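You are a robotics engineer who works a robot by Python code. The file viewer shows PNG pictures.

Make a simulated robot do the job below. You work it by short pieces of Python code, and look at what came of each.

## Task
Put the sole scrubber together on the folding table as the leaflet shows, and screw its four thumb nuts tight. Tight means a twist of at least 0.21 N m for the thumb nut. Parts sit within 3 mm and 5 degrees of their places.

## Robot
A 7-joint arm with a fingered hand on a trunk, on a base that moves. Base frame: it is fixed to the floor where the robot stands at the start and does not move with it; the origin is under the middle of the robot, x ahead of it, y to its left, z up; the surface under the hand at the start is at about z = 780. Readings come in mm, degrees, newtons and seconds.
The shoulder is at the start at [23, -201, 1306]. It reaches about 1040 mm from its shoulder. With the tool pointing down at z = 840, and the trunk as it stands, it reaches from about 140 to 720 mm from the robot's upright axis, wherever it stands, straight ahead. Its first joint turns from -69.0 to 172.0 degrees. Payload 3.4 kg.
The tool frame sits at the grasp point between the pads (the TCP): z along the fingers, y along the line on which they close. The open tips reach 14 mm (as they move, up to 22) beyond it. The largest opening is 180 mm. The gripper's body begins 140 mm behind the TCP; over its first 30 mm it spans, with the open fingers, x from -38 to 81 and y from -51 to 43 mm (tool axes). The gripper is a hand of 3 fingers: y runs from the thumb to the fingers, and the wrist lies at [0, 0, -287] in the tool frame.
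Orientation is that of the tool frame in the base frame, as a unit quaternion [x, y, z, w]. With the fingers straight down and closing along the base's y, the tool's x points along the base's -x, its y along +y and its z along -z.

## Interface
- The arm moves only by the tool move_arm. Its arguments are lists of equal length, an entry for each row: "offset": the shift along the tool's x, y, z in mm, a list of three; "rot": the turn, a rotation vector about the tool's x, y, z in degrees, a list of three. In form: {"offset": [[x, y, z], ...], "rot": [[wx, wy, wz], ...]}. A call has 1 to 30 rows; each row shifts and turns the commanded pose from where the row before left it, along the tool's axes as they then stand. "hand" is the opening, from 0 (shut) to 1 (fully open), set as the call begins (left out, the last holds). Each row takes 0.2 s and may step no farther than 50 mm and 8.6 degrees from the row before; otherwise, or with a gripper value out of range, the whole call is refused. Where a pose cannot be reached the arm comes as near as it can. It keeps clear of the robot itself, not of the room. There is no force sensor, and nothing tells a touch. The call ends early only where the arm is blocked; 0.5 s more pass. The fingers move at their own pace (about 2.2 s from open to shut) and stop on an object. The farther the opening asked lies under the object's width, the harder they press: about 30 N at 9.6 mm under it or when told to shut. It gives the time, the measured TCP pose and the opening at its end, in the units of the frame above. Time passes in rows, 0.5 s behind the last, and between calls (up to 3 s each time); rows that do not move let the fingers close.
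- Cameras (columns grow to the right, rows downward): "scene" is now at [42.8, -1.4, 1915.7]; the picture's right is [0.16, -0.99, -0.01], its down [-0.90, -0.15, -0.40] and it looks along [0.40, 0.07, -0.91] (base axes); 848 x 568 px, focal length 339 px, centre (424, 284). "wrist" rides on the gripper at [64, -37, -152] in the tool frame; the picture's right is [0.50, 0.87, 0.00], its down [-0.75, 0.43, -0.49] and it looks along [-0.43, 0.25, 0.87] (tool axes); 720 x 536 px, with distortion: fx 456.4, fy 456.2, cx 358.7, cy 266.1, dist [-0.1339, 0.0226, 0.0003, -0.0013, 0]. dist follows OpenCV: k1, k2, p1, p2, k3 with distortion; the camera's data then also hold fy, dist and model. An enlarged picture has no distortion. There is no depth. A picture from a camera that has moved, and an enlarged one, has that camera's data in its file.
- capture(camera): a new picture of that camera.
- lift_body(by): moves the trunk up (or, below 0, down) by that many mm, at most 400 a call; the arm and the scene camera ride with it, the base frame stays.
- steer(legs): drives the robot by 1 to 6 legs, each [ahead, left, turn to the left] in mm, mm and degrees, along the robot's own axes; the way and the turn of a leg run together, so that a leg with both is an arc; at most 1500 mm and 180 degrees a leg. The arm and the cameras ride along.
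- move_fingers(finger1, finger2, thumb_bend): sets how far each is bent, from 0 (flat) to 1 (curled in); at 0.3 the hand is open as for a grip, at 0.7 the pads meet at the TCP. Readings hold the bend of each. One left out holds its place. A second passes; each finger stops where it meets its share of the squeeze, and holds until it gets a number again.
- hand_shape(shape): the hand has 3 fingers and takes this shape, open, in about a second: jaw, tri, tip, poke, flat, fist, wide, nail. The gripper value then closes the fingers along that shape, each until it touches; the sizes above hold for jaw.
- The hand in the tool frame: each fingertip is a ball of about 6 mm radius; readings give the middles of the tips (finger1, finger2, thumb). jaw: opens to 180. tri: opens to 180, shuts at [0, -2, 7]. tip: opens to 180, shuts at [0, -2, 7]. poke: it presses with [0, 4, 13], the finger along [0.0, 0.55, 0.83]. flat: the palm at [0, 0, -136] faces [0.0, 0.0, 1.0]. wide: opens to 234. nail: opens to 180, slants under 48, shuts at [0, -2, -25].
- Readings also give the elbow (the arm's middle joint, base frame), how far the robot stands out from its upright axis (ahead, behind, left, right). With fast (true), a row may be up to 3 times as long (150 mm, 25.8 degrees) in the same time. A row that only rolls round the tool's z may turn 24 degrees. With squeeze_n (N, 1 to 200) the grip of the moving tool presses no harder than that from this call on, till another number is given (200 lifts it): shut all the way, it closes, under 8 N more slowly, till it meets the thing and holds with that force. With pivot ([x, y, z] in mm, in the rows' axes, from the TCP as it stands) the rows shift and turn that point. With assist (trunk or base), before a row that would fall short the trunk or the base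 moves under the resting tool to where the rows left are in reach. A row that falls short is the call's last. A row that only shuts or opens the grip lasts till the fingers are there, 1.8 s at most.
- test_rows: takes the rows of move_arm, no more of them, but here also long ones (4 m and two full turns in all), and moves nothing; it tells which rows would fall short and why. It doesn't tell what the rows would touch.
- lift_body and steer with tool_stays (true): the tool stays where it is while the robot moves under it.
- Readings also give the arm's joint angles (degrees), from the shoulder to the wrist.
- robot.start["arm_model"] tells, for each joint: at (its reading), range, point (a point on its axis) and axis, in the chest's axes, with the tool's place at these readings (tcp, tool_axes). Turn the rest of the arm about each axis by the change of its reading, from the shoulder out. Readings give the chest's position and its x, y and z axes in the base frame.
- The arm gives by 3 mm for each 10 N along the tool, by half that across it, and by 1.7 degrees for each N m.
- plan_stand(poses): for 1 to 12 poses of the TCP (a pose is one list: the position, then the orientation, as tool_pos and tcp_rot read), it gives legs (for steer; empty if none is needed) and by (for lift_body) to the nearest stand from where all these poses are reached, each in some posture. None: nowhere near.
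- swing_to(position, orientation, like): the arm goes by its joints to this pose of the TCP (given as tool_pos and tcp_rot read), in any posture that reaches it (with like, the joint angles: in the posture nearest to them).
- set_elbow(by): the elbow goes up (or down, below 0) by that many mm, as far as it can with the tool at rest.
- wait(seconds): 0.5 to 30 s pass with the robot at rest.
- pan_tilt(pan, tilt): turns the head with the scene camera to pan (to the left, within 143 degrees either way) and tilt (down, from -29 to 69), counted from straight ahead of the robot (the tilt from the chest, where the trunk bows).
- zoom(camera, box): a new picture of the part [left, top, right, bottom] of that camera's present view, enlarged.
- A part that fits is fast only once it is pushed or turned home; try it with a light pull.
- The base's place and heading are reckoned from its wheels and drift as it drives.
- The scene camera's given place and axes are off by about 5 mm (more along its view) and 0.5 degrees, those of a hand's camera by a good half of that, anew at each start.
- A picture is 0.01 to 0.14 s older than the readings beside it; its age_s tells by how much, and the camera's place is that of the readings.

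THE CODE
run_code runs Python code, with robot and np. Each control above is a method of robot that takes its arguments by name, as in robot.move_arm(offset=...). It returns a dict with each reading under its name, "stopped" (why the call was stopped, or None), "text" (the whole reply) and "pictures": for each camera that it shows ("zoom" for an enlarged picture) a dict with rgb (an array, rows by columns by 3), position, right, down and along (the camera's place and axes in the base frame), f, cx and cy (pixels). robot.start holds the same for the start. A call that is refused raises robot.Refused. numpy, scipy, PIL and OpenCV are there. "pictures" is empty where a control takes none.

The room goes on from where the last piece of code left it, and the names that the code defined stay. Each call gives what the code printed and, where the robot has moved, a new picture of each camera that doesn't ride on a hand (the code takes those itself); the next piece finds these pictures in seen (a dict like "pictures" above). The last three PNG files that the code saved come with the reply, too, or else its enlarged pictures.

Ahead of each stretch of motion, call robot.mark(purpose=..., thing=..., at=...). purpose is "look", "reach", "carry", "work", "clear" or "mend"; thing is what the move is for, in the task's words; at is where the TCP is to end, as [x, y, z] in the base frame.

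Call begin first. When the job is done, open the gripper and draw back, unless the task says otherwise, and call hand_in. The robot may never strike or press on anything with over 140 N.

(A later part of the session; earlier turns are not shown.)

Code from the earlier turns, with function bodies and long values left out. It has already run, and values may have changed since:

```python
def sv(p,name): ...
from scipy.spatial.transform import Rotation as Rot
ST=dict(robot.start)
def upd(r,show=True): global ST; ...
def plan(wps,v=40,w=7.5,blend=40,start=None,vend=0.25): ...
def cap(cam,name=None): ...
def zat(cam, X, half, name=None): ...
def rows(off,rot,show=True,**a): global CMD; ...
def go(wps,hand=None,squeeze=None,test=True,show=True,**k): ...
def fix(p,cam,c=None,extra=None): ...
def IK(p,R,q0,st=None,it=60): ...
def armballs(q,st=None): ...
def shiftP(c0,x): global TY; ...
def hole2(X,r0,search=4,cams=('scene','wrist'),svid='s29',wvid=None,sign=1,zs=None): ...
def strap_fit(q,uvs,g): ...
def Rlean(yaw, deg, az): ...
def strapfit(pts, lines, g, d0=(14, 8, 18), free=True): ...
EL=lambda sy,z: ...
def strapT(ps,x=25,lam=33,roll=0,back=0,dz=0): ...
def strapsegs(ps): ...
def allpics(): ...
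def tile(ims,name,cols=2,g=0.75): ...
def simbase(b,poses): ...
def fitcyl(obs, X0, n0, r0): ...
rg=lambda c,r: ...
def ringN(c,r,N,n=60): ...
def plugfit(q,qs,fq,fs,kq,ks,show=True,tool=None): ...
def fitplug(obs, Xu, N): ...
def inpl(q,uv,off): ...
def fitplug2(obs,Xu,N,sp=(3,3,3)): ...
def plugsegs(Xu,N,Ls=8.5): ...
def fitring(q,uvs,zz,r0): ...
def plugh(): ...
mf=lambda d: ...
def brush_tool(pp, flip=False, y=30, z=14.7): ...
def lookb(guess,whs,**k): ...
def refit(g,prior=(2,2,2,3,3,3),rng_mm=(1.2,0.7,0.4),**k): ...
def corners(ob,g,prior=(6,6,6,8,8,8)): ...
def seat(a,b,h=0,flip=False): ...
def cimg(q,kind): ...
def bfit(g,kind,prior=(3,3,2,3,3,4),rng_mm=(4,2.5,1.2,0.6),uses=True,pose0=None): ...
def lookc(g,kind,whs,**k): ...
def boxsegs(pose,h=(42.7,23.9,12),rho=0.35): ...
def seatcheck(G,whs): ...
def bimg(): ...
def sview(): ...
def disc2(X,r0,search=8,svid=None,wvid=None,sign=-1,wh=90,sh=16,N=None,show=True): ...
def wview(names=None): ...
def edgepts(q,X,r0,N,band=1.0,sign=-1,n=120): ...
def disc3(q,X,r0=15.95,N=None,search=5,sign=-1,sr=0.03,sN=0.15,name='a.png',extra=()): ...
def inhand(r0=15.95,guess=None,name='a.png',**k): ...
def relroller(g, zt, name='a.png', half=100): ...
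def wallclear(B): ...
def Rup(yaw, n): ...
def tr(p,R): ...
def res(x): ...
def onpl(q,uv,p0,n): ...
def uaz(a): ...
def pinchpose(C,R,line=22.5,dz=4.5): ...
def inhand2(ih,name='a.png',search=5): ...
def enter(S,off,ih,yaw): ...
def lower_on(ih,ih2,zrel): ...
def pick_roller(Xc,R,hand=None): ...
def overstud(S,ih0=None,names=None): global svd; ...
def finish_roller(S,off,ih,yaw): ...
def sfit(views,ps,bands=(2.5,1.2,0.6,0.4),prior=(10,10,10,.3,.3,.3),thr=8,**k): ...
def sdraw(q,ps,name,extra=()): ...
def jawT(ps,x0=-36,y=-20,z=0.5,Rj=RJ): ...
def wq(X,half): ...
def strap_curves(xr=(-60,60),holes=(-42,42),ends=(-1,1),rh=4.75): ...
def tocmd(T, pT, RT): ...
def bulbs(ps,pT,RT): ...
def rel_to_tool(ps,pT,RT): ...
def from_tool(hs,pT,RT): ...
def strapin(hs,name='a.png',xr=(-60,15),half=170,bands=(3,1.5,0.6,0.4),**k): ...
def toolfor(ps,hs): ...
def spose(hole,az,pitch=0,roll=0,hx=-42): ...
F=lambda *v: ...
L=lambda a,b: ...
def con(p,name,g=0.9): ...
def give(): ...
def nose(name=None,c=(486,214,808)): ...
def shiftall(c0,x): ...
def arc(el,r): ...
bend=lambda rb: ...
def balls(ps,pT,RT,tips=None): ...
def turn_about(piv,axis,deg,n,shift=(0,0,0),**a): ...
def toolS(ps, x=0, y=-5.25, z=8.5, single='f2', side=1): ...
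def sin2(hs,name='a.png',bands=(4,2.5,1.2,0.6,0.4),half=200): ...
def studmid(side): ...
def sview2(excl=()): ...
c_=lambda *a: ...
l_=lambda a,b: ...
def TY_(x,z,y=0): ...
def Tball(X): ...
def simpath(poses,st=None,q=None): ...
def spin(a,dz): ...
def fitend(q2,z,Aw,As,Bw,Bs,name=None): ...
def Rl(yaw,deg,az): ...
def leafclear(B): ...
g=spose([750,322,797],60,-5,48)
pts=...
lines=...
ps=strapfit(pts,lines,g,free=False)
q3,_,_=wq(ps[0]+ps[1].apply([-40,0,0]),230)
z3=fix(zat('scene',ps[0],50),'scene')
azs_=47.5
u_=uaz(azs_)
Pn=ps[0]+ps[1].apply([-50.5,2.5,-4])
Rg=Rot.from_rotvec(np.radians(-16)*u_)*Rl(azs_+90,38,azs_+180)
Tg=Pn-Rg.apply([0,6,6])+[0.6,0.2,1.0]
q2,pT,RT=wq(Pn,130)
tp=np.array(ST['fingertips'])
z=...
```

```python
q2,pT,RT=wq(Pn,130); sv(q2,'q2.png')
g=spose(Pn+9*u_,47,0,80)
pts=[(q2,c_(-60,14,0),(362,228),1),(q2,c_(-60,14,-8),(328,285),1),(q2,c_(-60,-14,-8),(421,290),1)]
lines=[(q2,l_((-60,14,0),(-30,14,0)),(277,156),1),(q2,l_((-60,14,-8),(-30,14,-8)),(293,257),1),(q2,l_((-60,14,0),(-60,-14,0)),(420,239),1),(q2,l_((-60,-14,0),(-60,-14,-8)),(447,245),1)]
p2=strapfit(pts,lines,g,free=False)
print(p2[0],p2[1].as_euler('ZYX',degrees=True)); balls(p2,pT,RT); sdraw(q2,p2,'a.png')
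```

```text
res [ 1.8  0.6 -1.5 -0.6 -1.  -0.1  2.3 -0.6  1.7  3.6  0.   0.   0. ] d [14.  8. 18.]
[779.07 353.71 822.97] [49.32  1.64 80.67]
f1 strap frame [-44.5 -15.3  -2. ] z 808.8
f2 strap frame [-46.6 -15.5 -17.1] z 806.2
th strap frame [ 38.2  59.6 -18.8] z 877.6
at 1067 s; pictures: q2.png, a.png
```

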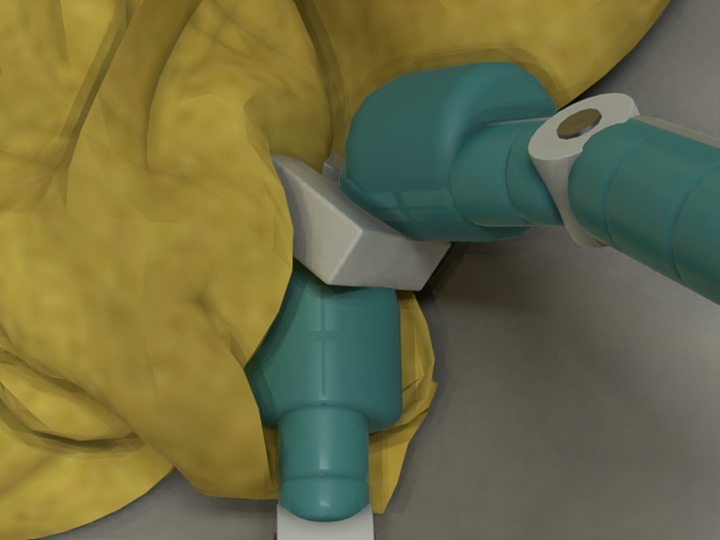

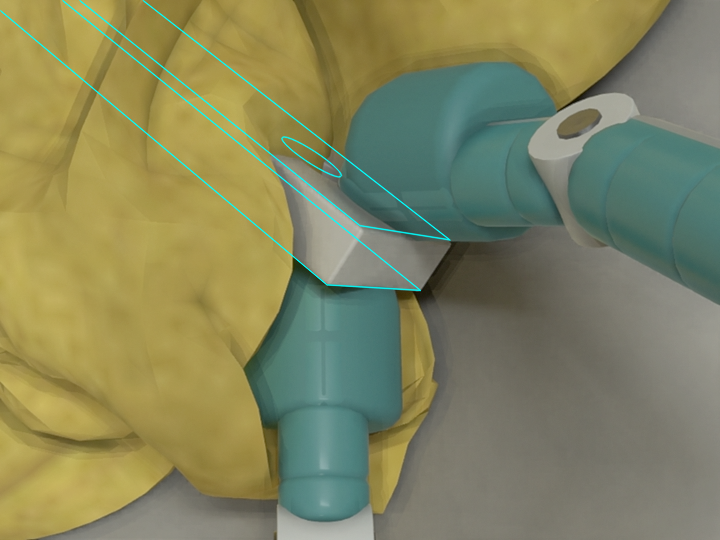

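```python
robot.mark(purpose='work',thing='white strap out of the yellow shirt',at=(Tg+[0,-4,80]).tolist())
Rr=Rl(azs_+90,45,azs_+180)
go([(Tg+[0,-4,80],Rr)],v=12)
w=cap('wrist','w.png')
z=zat('scene',Tg+[20,20,40],45,'z.png'); z=fix(z,'scene')
```

```text
t 1069.1 stop None pos [739.8, 321.6, 892.6] yaw/tilt (137.2, [33.32, -30.36, 0.0]) gap 100.3 bend [0.66, 0.71, 0.2] 
  tips [[14.5, 3.1, 9.0], [-1.6, 3.1, 4.7], [0.3, -110.7, 1.4]] 
  q [81.2, 27.1, -101.3, 97.4, -130.9, 37.4, 43.1] elb [526.4, -152.1, 1227.3] base [148.8, 194.5, -0.1] chest [155.5, 190.3, 1290.2]
  cmd [738.83 321.01 893.73] (137.5, [33.18, -30.4, 0.0]) meas-cmd [ 0.97  0.59 -1.13] [ 0.27  0.19 -0.16]
at 1070 s; pictures: scene, w.png, z.png
```

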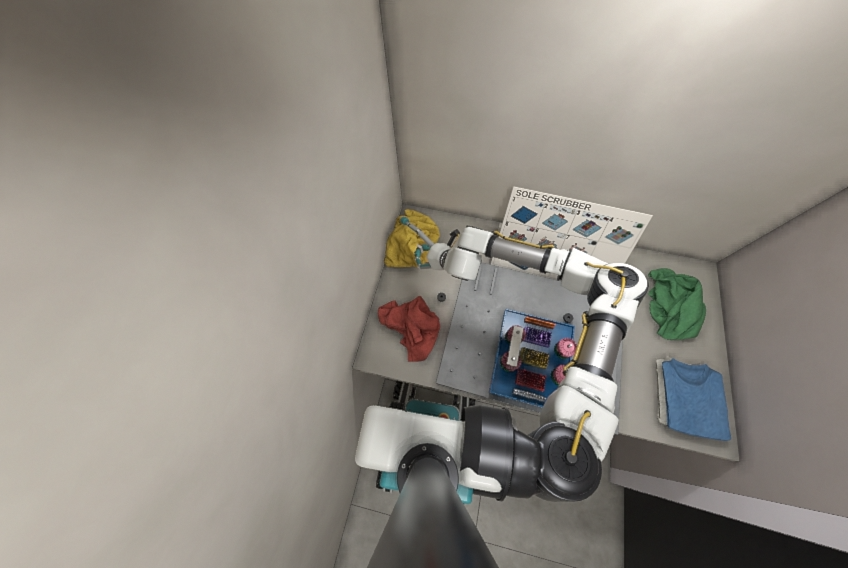

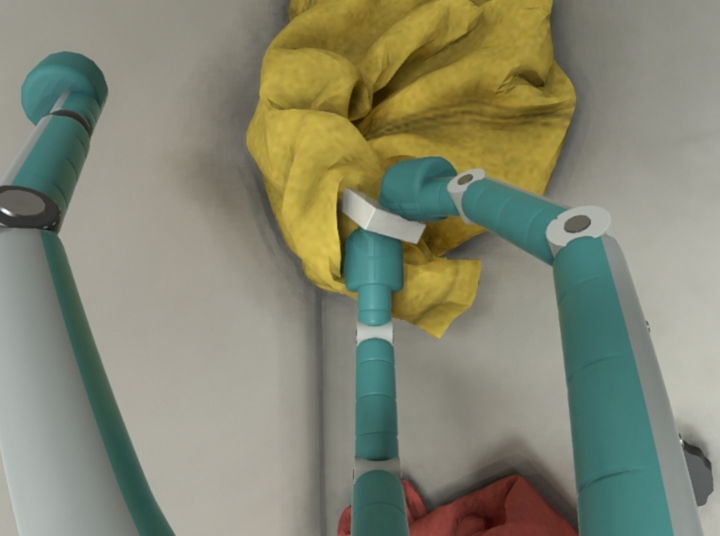

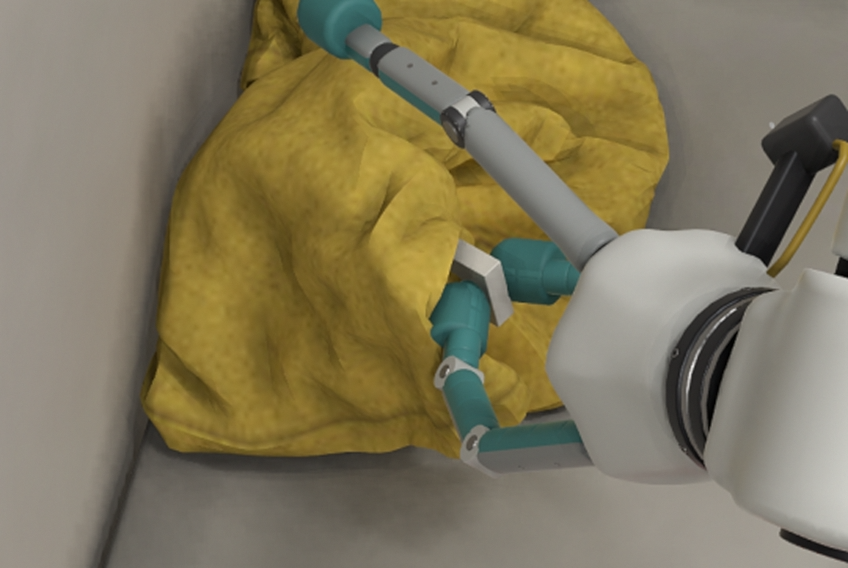

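```python
Pc=CMD[0]+CMD[1].apply([5,3,6])
q2,pT,RT=wq(Pc,80); sv(q2,'q2.png')
z=zat('scene',Pc,14,'z.png'); z=fix(z,'scene')
```

```text
at 1070 s; pictures: q2.png, z.png
```

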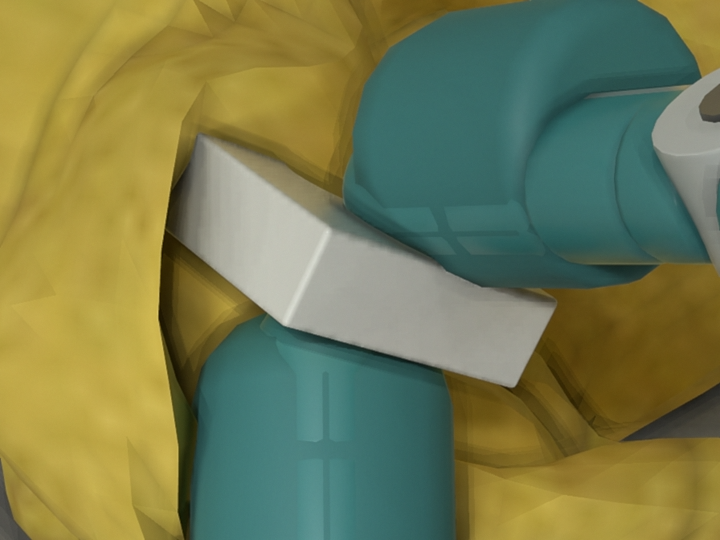

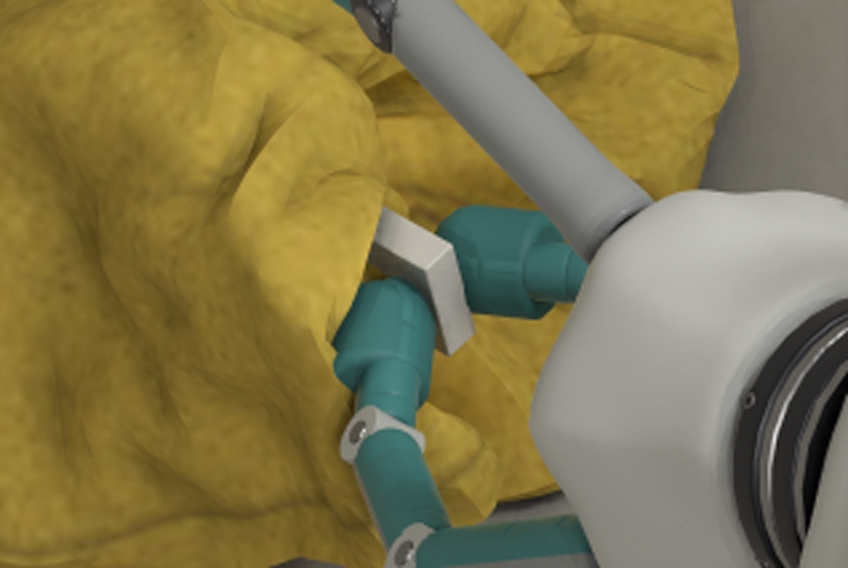

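```python
g=spose(Pc,50,20,95)
pts=[(q2,c_(-60,14,0),(328,227),1),(q2,c_(-60,14,-8),(285,323),1),(q2,c_(-60,-14,-8),(514,387),1),(q2,c_(-60,-14,0),(557,300),1),
     (z,c_(-60,14,0),(453,246),3),(z,c_(-60,14,-8),(425,270),3),(z,c_(-60,-14,-8),(450,355),3),(z,c_(-60,-14,0),(475,333),3)]
lines=[(q2,l_((-60,14,0),(-30,14,0)),(199,135),1),(q2,l_((-60,14,-8),(-30,14,-8)),(167,230),1),(z,l_((-60,14,0),(-30,14,0)),(384,207),2),(z,l_((-60,14,-8),(-30,14,-8)),(373,241),2)]
ps=strapfit(pts,lines,g,free=False)
print(ps[0],ps[1].as_euler('ZYX',degrees=True)); balls(ps,pT,RT); sdraw(q2,ps,'a.png')
print('far end',ps[0]+ps[1].apply([60,0,-4]),'normal',ps[1].apply([0,0,1]))
```

```text
res [-0.3  1.5  0.1 -4.3  0.8 -3.9 -1.2  2.9  0.7  0.4  1.7  0.2  0.5  1.1  0.3  0.7  3.5 -1.9  0.1 -1.1  0.   0.   0. ] d [14.  8. 18.]
[772.77 360.08 871.82] [59.67 14.99 94.91]
f1 strap frame [-52.3  -0.7   3.9] z 884.4
f2 strap frame [-52.6   1.  -12.7] z 887.5
th strap frame [ -0.7 101.8  -2.5] z 970.2
far end [798.64 412.2  856.63] normal [ 0.85 -0.52 -0.08]
at 1070 s; pictures: a.png
```

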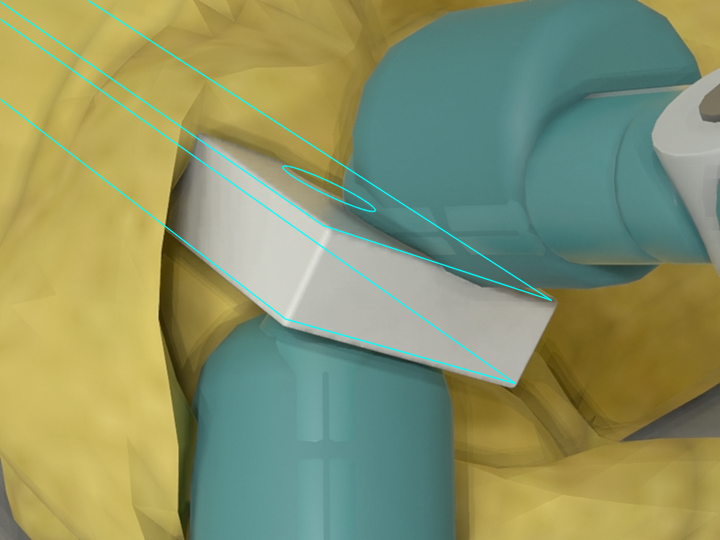

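```python
ax_=ps[1].apply([1,0,0]); R0=CMD[1]; az1=57
def Dq(t): return Rot.from_rotvec(np.radians(30*t)*uaz(az1+90))*Rot.from_rotvec(np.radians(85*t)*ax_)
T0=CMD[0].copy(); T1=np.array([725,280,925.])
wps=[(T0+(T1-T0)*t,Dq(t)*R0) for t in (0.33,0.66,1)]
simpath(wps)
hs2=rel_to_tool(ps,pT,RT)
go(wps,v=12,w=6,blend=10)
robot.wait(seconds=0.7)
w=cap('wrist','w.png')
z=zat('scene',T1+[20,20,-50],45,'z.png'); z=fix(z,'scene')
```

```text
[734. 307. 904.] (118.67, [32.61, -11.19, 0.0]) [  81.   28. -100.   84.  -85.   41.   22.] 0.0 {'right': (505, 'elbow'), 'left': (186, 'hand'), 'far': (173, 'cam'), 'table': (212, 'hand')}
[730. 294. 914.] (96.59, [35.46, 3.84, 0.0]) [ 78.  27. -95.  71. -65.  55.  26.] 0.0 {'right': (515, 'elbow'), 'left': (204, 'hand'), 'far': (136, 'wrist'), 'table': (196, 'cam')}
[725. 280. 925.] (69.64, [41.64, 12.49, 0.0]) [ 75.  27. -94.  64. -52.  62.  42.] 0.0 {'right': (513, 'elbow'), 'left': (230, 'hand'), 'far': (115, 'wrist'), 'table': (178, 'cam')}
t 1074.3 stop None pos [725.5, 280.2, 924.6] yaw/tilt (69.57, [41.7, 12.39, 0.0]) gap 99.5 bend [0.67, 0.71, 0.2] 
  tips [[14.0, 1.7, 8.6], [-2.1, 3.7, 4.4], [0.3, -110.7, 1.4]] 
  q [75.3, 26.5, -93.7, 65.2, -53.6, 62.4, 43.7] elb [517.1, -148.3, 1187.9] base [148.8, 194.5, -0.1] chest [157.2, 189.7, 1289.1]
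  cmd [725. 280. 925.] (69.64, [41.64, 12.49, 0.0]) meas-cmd [ 0.5  0.2 -0.4] [ 0.04 -0.05 -0.09]
at 1076 s; pictures: scene, w.png, z.png
```

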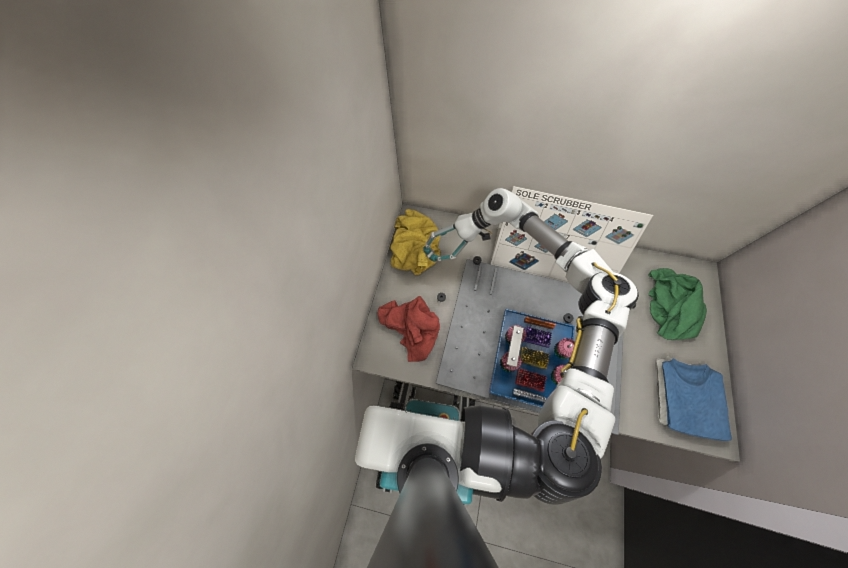

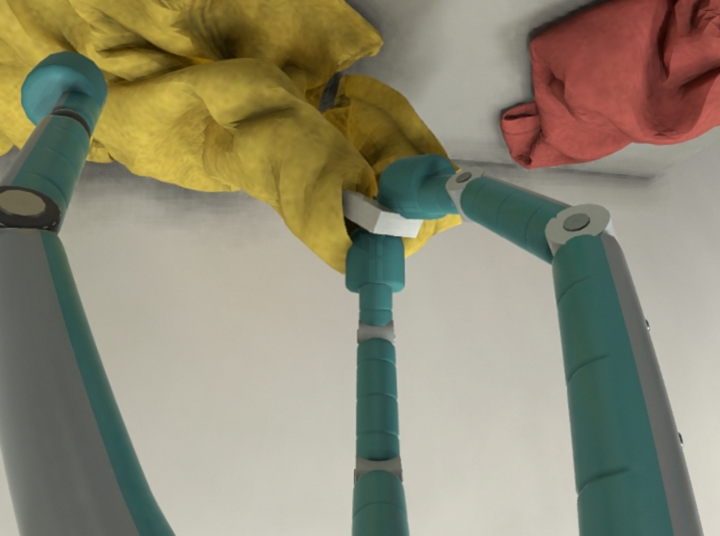

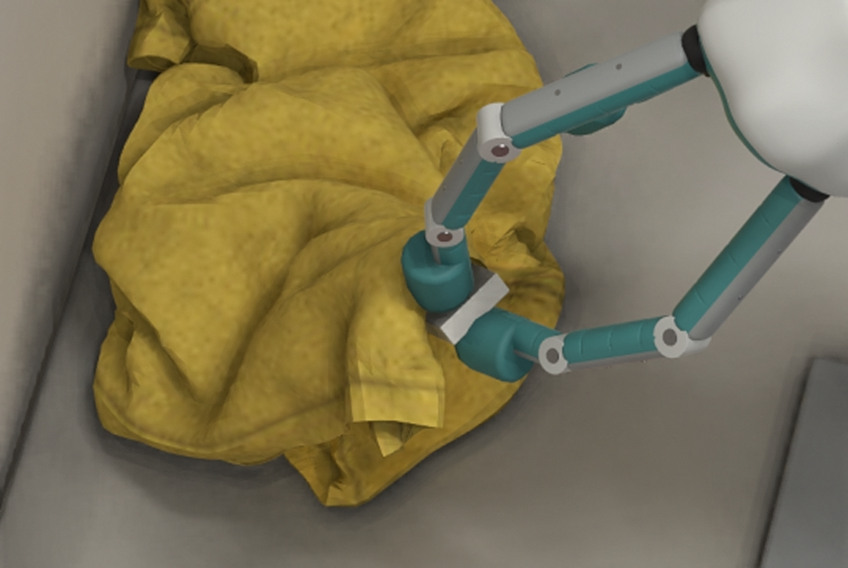

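```python
Pc=CMD[0]+CMD[1].apply([5,-3,12])
q2,pT,RT=wq(Pc,70); q2['rgb']=np.clip(255*(q2['rgb']/255.)**0.7,0,255).astype(np.uint8); sv(q2,'q2.png')
z=zat('scene',Pc,16,'z.png'); z=fix(z,'scene')
ps=from_tool(hs2,pT,RT); print(ps[0],ps[1].as_euler('ZYX',degrees=True))
q3,_,_=wq(ps[0],250); sdraw(q3,ps,'a.png')
```

```text
[732.88 309.19 877.29] [  60.67   44.88 -178.42]
at 1076 s; pictures: q2.png, z.png, a.png
```

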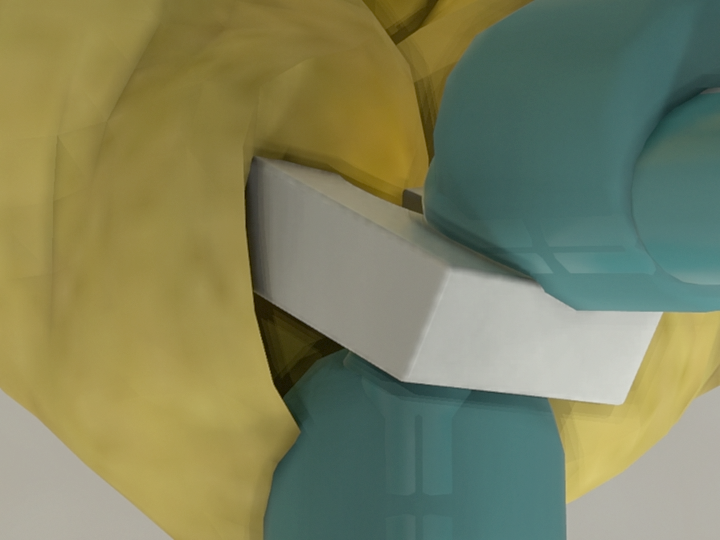

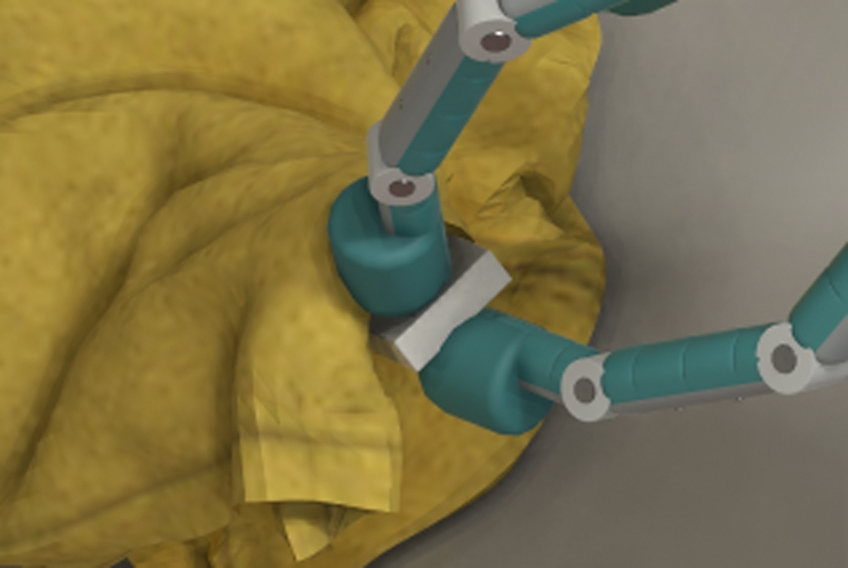

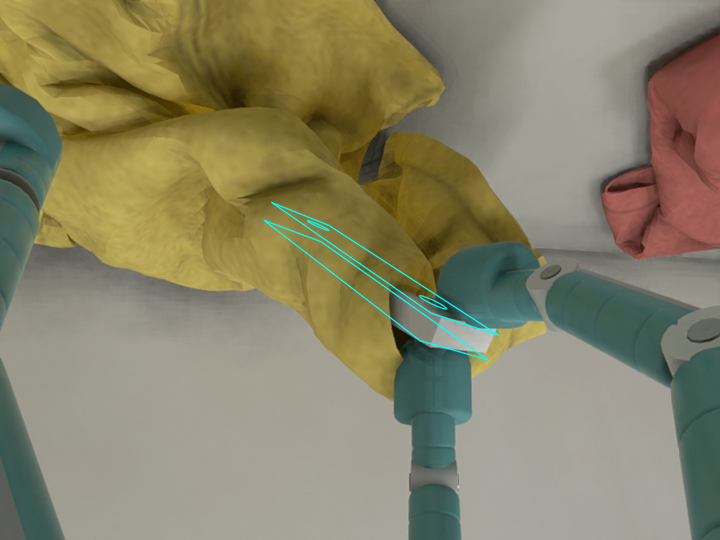

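```python
R0=CMD[1]; T0=CMD[0].copy(); T1=np.array([765,312,990.]); az1=60
def Dq(t): return Rot.from_rotvec(np.radians(-50*t)*uaz(az1+90))
wps=[(T0+(T1-T0)*t,Dq(t)*R0) for t in (0.33,0.66,1)]
simpath(wps)
q=np.array(ST['joint angles'])
for p_,R_ in wps:
    q,e=IK(p_,R_,q,ST); print(leafclear(armballs(q)),[(n,np.round(c)) for c,r_,n in armballs(q) if n in('cam',)], min(c[2]-r_ for c,r_,n in armballs(q)))
off,rot,out=plan(wps,v=12,w=6,blend=10); print(robot.test_rows(offset=off,rot=rot)['text'])
```

```text
[738. 291. 946.] (74.65, [55.37, 7.04, 0.0]) [ 67.  31. -85.  69. -48.  56.  28.] 0.0 {'right': (484, 'elbow'), 'left': (246, 'hand'), 'far': (135, 'wrist'), 'table': (161, 'cam')}
[751. 301. 968.] (80.32, [69.36, 2.83, 0.0]) [ 57.  31. -75.  68. -41.  53.  10.] 0.0 {'right': (482, 'elbow'), 'left': (254, 'hand'), 'far': (153, 'wrist'), 'table': (143, 'cam')}
[765. 312. 990.] (87.27, [83.97, 0.34, 0.0]) [ 49.  26. -65.  63. -33.  57. -10.] 0.0 {'right': (509, 'elbow'), 'left': (253, 'hand'), 'far': (144, 'cam'), 'table': (122, 'wrist')}
102 [('cam', array([772., 113., 969.]))] 937.1368186240816
88 [('cam', array([785., 123., 951.]))] 918.790437665828
69 [('cam', array([804., 143., 933.]))] 897.9440892042686
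every row is in reach
fingertips at the last pose, as now bent (base frame): [[762.0, 320.0, 975.0], [761.0, 317.0, 991.0], [876.0, 313.0, 984.0]]
at 1076 s; pictures: scene
```

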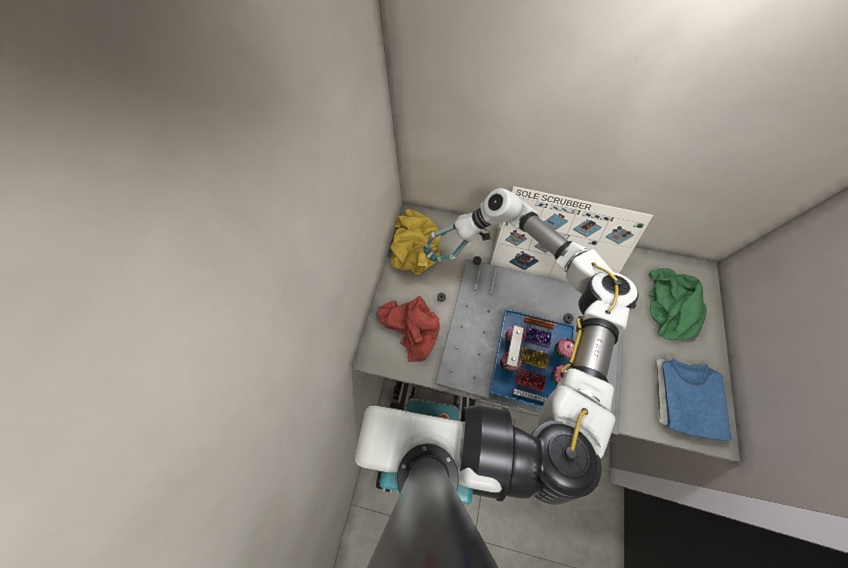

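```python
robot.mark(purpose='work',thing='white strap out of the yellow shirt',at=T1.tolist())
go(wps,v=12,w=6,blend=10)
robot.wait(seconds=0.7)
w=cap('wrist','w.png')
Pc=CMD[0]+CMD[1].apply([5,-3,12])
q2,pT,RT=wq(Pc,90); q2['rgb']=np.clip(255*(q2['rgb']/255.)**0.7,0,255).astype(np.uint8); sv(q2,'q2.png')
z=zat('scene',T1+[20,20,-60],55,'z.png'); z=fix(z,'scene')
```

```text
t 1078.3 stop None pos [764.5, 311.0, 988.0] yaw/tilt (87.27, [83.99, 0.67, 0.0]) gap 102.1 bend [0.66, 0.71, 0.2] 
  tips [[14.0, 5.9, 9.0], [-1.9, 0.5, 3.7], [0.3, -110.7, 1.4]] 
  q [48.9, 25.4, -65.2, 63.0, -33.9, 56.2, -8.8] elb [451.1, -145.1, 1056.9] base [148.8, 194.5, -0.1] chest [156.8, 189.4, 1289.1]
  cmd [765. 312. 990.] (87.27, [83.97, 0.34, 0.0]) meas-cmd [-0.5 -1.  -2. ] [0.02 0.21 0.2 ]
at 1079 s; pictures: scene, w.png, q2.png, z.png
```

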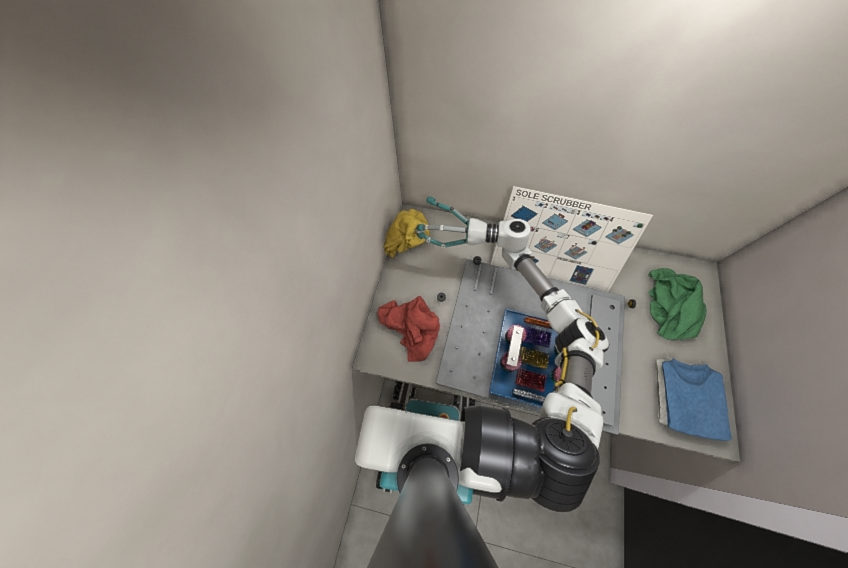

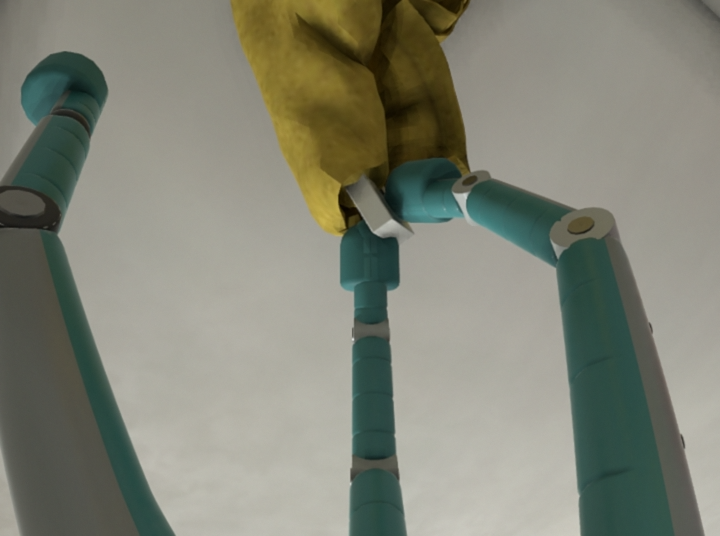

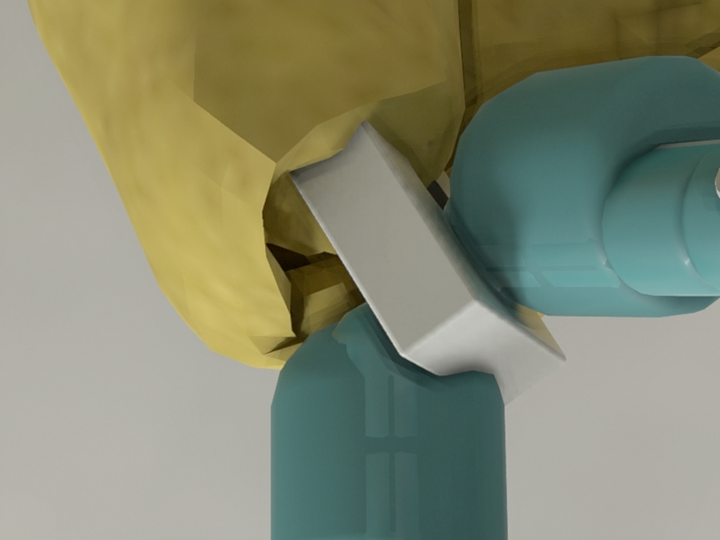

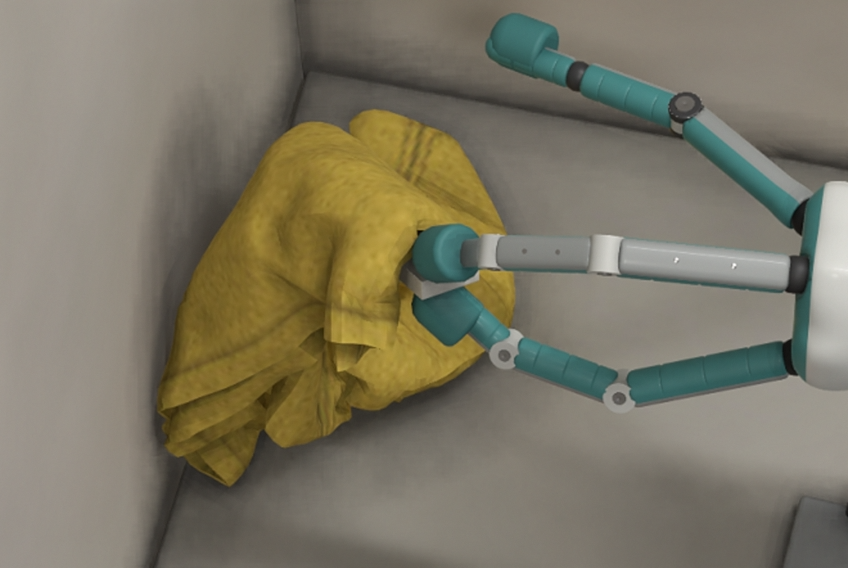

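```python
R0=CMD[1]; T0=CMD[0].copy(); T1=np.array([735,300,1020.]); az1=60
def Dq(t): return Rot.from_rotvec(np.radians(-60*t)*np.array([0,0,1.]))*Rot.from_rotvec(np.radians(85*t)*uaz(az1+90))
def Dq(t): return Rot.from_rotvec(np.radians(-45*t)*np.array([0,0,1.]))*Rot.from_rotvec(np.radians(85*t)*uaz(az1+90))
wps=[(T0+(T1-T0)*t,Dq(t)*R0) for t in (0.25,0.5,0.75,1)]
simpath(wps)
w=cap('wrist','w.png')
```

```text
[758. 309. 998.] (67.53, [65.21, -9.12, 0.0]) [ 62.  36. -80.  81. -48.  38.  29.] 0.0 {'right': (451, 'elbow'), 'left': (243, 'hand'), 'far': (181, 'wrist'), 'table': (183, 'cam')}
[ 750.  306. 1005.] (49.35, [47.99, -9.18, 0.0]) [ 83.  35. -99.  85. -59.  37.  71.] 0.0 {'right': (461, 'elbow'), 'left': (219, 'hand'), 'far': (171, 'wrist'), 'table': (241, 'cam')}
[ 742.  303. 1012.] (32.01, [35.15, -2.13, 0.0]) [  95.   28. -107.   80.  -57.   49.   96.] 0.0 {'right': (507, 'elbow'), 'left': (195, 'hand'), 'far': (145, 'wrist'), 'table': (293, 'cam')}
[ 735.  300. 1020.] (15.01, [28.57, 9.5, 0.0]) [  97.   20. -110.   67.  -47.   64.  109.] 0.0 {'right': (557, 'elbow'), 'left': (180, 'hand'), 'far': (105, 'wrist'), 'table': (333, 'cam')}
at 1079 s; pictures: w.png
```

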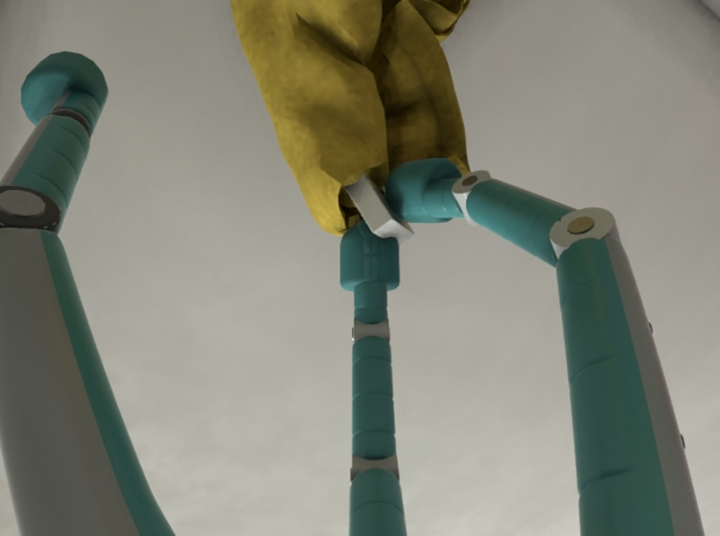

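```python
T1=np.array([735,295,1010.]); R1=Rot.from_rotvec(np.radians(52)*uaz(az1+90))*Rr
Rm=Rot.from_rotvec(np.radians(45)*uaz(az1+90))*R0
wps=[((T0+T1)/2,Rm),(T1,R1)]
simpath(wps)
go(wps,v=12,w=7,blend=25)
robot.wait(seconds=0.7)
w=cap('wrist','w.png')
Pc=CMD[0]+CMD[1].apply([5,-3,12])
q2,pT,RT=wq(Pc,90); q2['rgb']=np.clip(255*(q2['rgb']/255.)**0.7,0,255).astype(np.uint8); sv(q2,'q2.png')
z=zat('scene',T1+[20,20,-60],55,'z.png'); z=fix(z,'scene')
```

```text
[ 750.  304. 1000.] (71.1, [45.77, 10.73, 0.0]) [ 79.  25. -91.  64. -50.  64.  43.] 0.1 {'right': (522, 'elbow'), 'left': (214, 'hand'), 'far': (97, 'wrist'), 'table': (242, 'cam')}
[ 735.  295. 1010.] (141.68, [-11.02, -3.83, -0.0]) [ 102.   -1. -109.   59.  -79.   87.    6.] 0.1 {'right': (660, 'upper'), 'left': (48, 'wrist'), 'far': (152, 'cam'), 'table': (344, 'hand')}
t 1083.6 stop None pos [735.4, 294.1, 1008.6] yaw/tilt (141.64, [-10.86, -3.63, -0.0]) gap 99.6 bend [0.66, 0.71, 0.2] 
  tips [[16.7, 1.8, 9.1], [-0.7, 3.8, 3.5], [0.3, -110.7, 1.4]] 
  q [102.5, -1.9, -109.2, 58.5, -78.8, 87.0, 6.4] elb [552.0, 39.7, 1355.9] base [148.8, 194.5, -0.1] chest [156.4, 193.0, 1288.0]
  cmd [ 735.  295. 1010.] (141.68, [-11.02, -3.83, -0.0]) meas-cmd [ 0.4 -0.9 -1.4] [ 0.16  0.19 -0.06]
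at 1084 s; pictures: scene, w.png, q2.png, z.png
```

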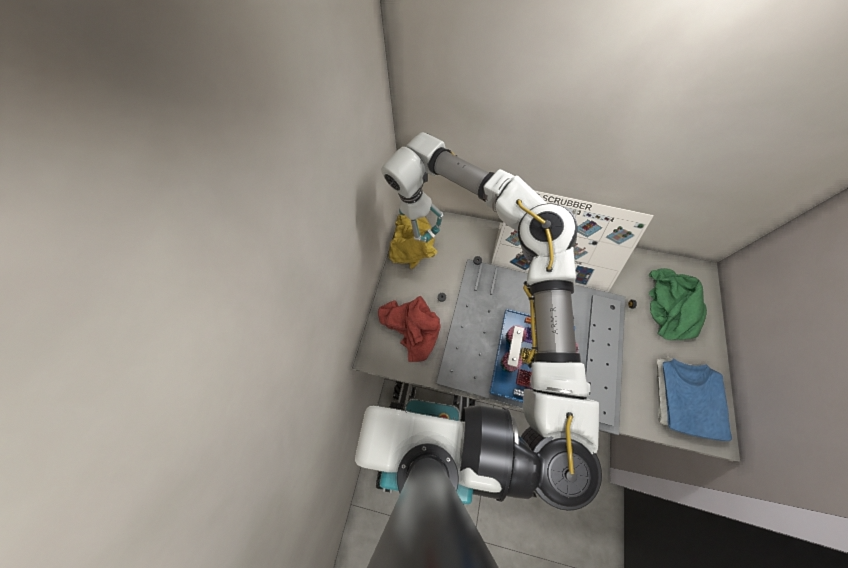

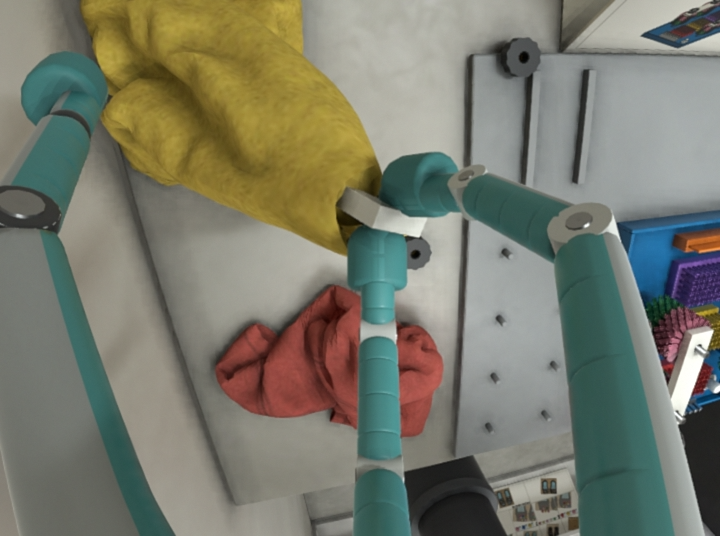

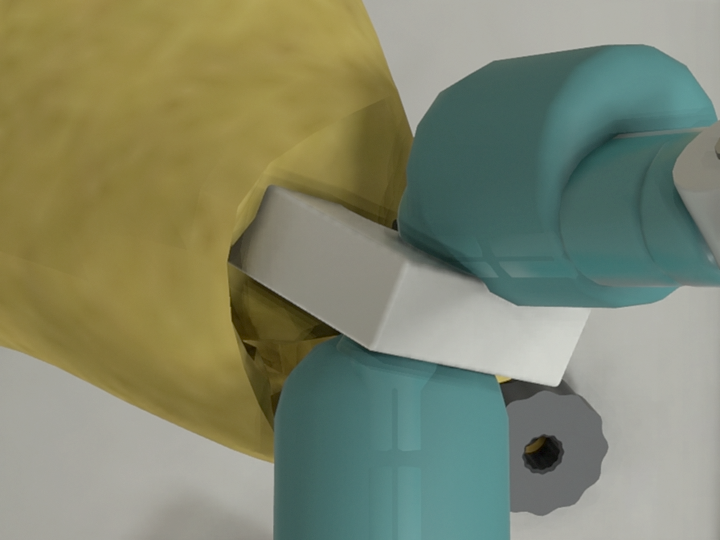

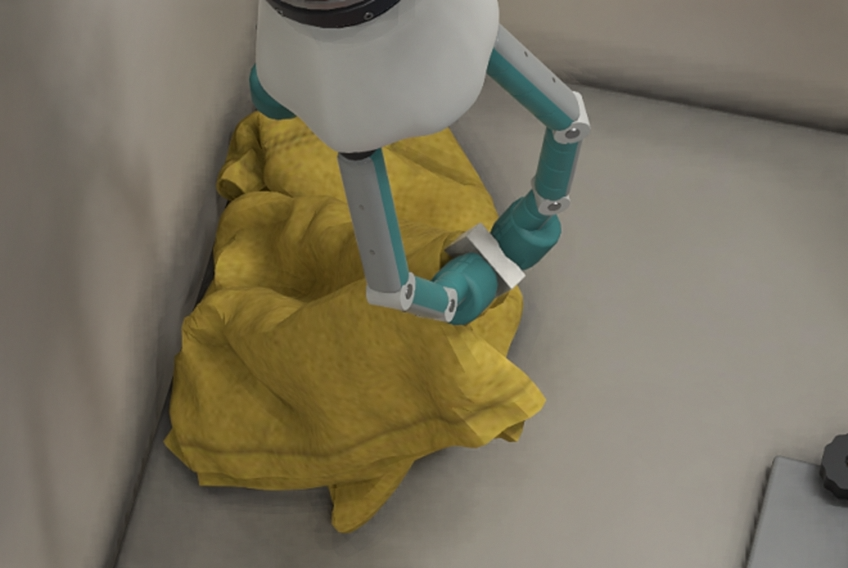

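```python
azs_=55.; u_=uaz(azs_)
def Tfor(hole,pitch,roll,az=azs_): return toolfor(spose(hole,az,pitch,roll),hs2)
print(from_tool(hs2,*CMD)[1].as_euler('ZYX',degrees=True))
wps=[Tfor((752,272,930),48,70),Tfor((752,265,860),28,40),Tfor((752,265,815),14,22)]
simpath(wps)
q=np.array(ST['joint angles'])
for p_,R_ in wps:
    q,e=IK(p_,R_,q,ST); print([(n,np.round(c)) for c,r_,n in armballs(q) if n in('cam',)], min(c[2]-r_ for c,r_,n in armballs(q)))
p_,R_=wps[-1]
for n,a in (('f1',30),('f2',150)):
    d=np.array([np.cos(np.radians(a)),np.sin(np.radians(a)),0])
    print(n,[(p_+R_.apply(d*r+[0,0,zz])).round(0) for r,zz in((12,7),(28,4),(45,-35),(62,-90))])
print('thumb',p_+R_.apply([0,-110,1]))
off,rot,out=plan(wps,v=16,w=7,blend=25); print(len(off),robot.test_rows(offset=off,rot=rot)['text'])
```

```text
[59.18 67.   93.97]
[737. 273. 941.] (155.74, [1.6, -26.16, 0.0]) [ 104.   12. -116.   92. -105.   61.   22.] 0.0 {'right': (615, 'elbow'), 'left': (139, 'hand'), 'far': (216, 'cam'), 'table': (261, 'hand')}
[734. 260. 862.] (175.92, [17.94, -53.74, 0.0]) [ 100.    4. -138.  111. -164.   66.   65.] 11.9 {'right': (653, 'upper'), 'left': (176, 'wrist'), 'far': (310, 'cam'), 'table': (123, 'hand')}
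[735. 258. 810.] (-173.62, [29.66, -71.77, 0.0]) [  89.  -19. -147.  102. -164.   89.   89.] 114.5 {'right': (698, 'upper'), 'left': (108, 'wrist'), 'far': (366, 'elbow'), 'table': (49, 'hand')}
[('cam', array([ 740.,  277., 1123.]))] 1037.17261056076
[('cam', array([ 644.,  239., 1017.]))] 898.7670927781357
[('cam', array([558., 284., 953.]))] 824.498040935124
f1 [array([746., 254., 817.]), array([750., 243., 828.]), array([722., 218., 848.]), array([679., 187., 871.])]
f2 [array([740., 257., 797.]), array([736., 251., 782.]), array([699., 232., 775.]), array([648., 206., 770.])]
thumb [701.64 358.91 839.41]
16 would fall short: row 12, 13, 14, 15 (row 12: joint 3, 5 at its end (1 is at the shoulder); short by 11.0 mm and 5.0 degrees; another posture of the arm reaches the last pose; with assist the robot looks for a place from which the rows are in reach)
fingertips at the last pose, as now bent (base frame): [[748.0, 258.0, 822.0], [740.0, 257.0, 807.0], [701.0, 360.0, 839.0]]
at 1084 s; pictures: scene
```

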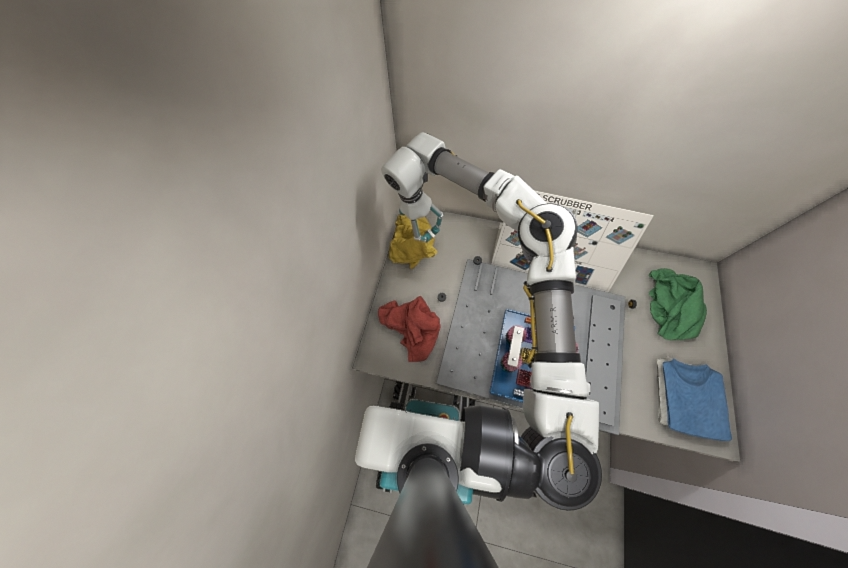

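```python
def show(wps):
    simpath(wps); p_,R_=wps[-1]
    for n,a in (('f1',30),('f2',150)):
        d=np.array([np.cos(np.radians(a)),np.sin(np.radians(a)),0])
        print(n,[(p_+R_.apply(d*r+[0,0,zz])).round(0) for r,zz in((12,7),(28,4),(45,-35),(62,-90))])
    print('thumb',p_+R_.apply([0,-110,1]))
    off,rot,out=plan(wps,v=16,w=7,blend=25); print(len(off),robot.test_rows(offset=off,rot=rot)['text'][:150])
for az_,pi_,ro_ in((75,30,35),(70,25,45),(80,28,30)):
    wps=[Tfor((745,270,920),48,70,65),Tfor((745,262,828),pi_,ro_,az_)]; show(wps)
```

```text
[730. 269. 931.] (165.74, [6.12, -25.48, 0.0]) [ 103.   16. -116.   95. -107.   57.   12.] 0.0 {'right': (587, 'elbow'), 'left': (150, 'cam'), 'far': (224, 'cam'), 'table': (251, 'hand')}
[730. 251. 829.] (-159.1, [35.4, -45.54, 0.0]) [  47.   40.  -76.  106. -164.   36.  -25.] 4.2 {'right': (428, 'elbow'), 'left': (220, 'cam'), 'far': (308, 'cam'), 'table': (90, 'hand')}
f1 [array([743., 250., 833.]), array([753., 243., 843.]), array([740., 217., 874.]), array([715., 182., 913.])]
f2 [array([731., 248., 816.]), array([725., 239., 804.]), array([694., 210., 811.]), array([653., 173., 826.])]
thumb [679.5  344.93 855.97]
14 every row is in reach
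fingertips at the last pose, as now bent (base frame): [[746.0, 256.0, 837.0], [734.0, 250.0, 826.0], [679.0, 346.0, 856.0]]
[730. 269. 931.] (165.74, [6.12, -25.48, 0.0]) [ 103.   16. -116.   95. -107.   57.   12.] 0.0 {'right': (587, 'elbow'), 'left': (150, 'cam'), 'far': (224, 'cam'), 'table': (251, 'hand')}
[728. 253. 830.] (-174.21, [32.22, -46.37, 0.0]) [  50.   39.  -79.  108. -164.   42.   -6.] 21.3 {'right': (436, 'elbow'), 'left': (223, 'cam'), 'far': (300, 'cam'), 'table': (93, 'hand')}
f1 [array([742., 250., 831.]), array([751., 240., 840.]), array([737., 212., 869.]), array([712., 177., 906.])]
f2 [array([728., 253., 816.]), array([719., 246., 804.]), array([684., 222., 812.]), array([639., 190., 828.])]
thumb [698.38 349.56 873.93]
14 every row is in reach
fingertips at the last pose, as now bent (base frame): [[746.0, 254.0, 835.0], [732.0, 252.0, 826.0], [698.0, 351.0, 874.0]]
[730. 269. 931.] (165.74, [6.12, -25.48, 0.0]) [ 103.   16. -116.   95. -107.   57.   12.] 0.0 {'right': (587, 'elbow'), 'left': (150, 'cam'), 'far': (224, 'cam'), 'table': (251, 'hand')}
[731. 249. 828.] (-150.34, [42.94, -44.58, 0.0]) [  48.   42.  -78.  103. -164.   24.  -30.] 0.3 {'right': (415, 'elbow'), 'left': (236, 'cam'), 'far': (302, 'hand'), 'table': (78, 'hand')}
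f1 [array([745., 250., 832.]), array([754., 244., 844.]), array([742., 215., 873.]), array([719., 177., 910.])]
f2 [array([734., 247., 815.]), array([730., 237., 802.]), array([703., 205., 806.]), array([666., 162., 818.])]
thumb [667.25 335.18 851.45]
16 every row is in reach
fingertips at the last pose, as now bent (base frame): [[746.0, 256.0, 836.0], [736.0, 249.0, 825.0], [667.0, 336.0, 851.0]]
at 1084 s; pictures: scene
```

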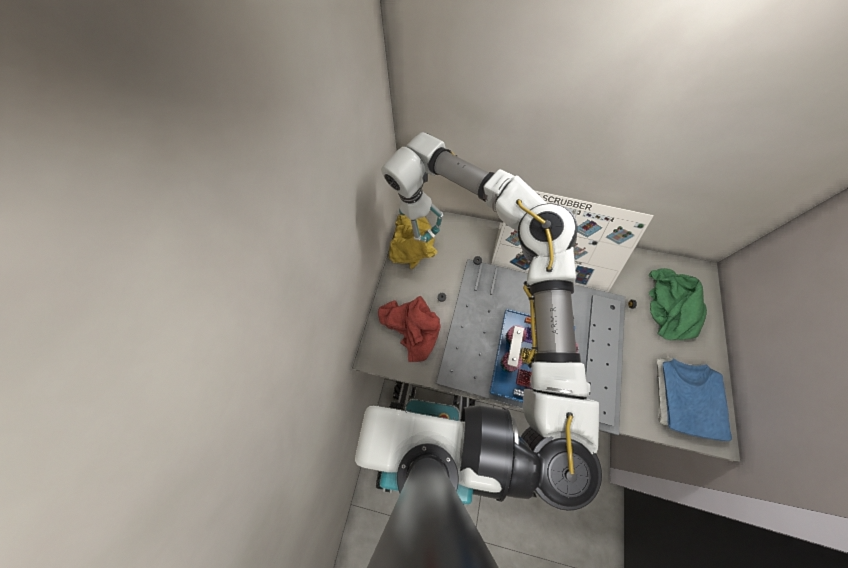

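```python
wps=[Tfor((745,268,915),50,68,68),Tfor((745,258,828),27,36,76)]
robot.mark(purpose='carry',thing='white strap with the yellow shirt',at=wps[-1][0].round().tolist())
go(wps,v=16,w=7,blend=25)
w=cap('wrist','w.png')
z=zat('scene',np.array([770,300,800.]),55,'z.png'); z=fix(z,'scene')
```

```text
t 1088.4 stop None pos [729.4, 246.3, 828.5] yaw/tilt (-159.97, [38.25, -45.6, 0.0]) gap 97.6 bend [0.67, 0.72, 0.2] 
  tips [[16.2, -0.2, 8.9], [1.2, 4.6, 3.6], [0.3, -110.7, 1.4]] 
  q [44.4, 39.8, -73.2, 105.2, -164.4, 32.9, -26.1] elb [399.5, -228.5, 1068.6] base [148.7, 194.5, -0.1] chest [155.6, 188.9, 1289.2]
  cmd [729.97 246.61 828.81] (-159.97, [38.21, -45.7, 0.0]) meas-cmd [-0.57 -0.31 -0.31] [0.02 0.09 0.05]
at 1089 s; pictures: scene, w.png, z.png
```

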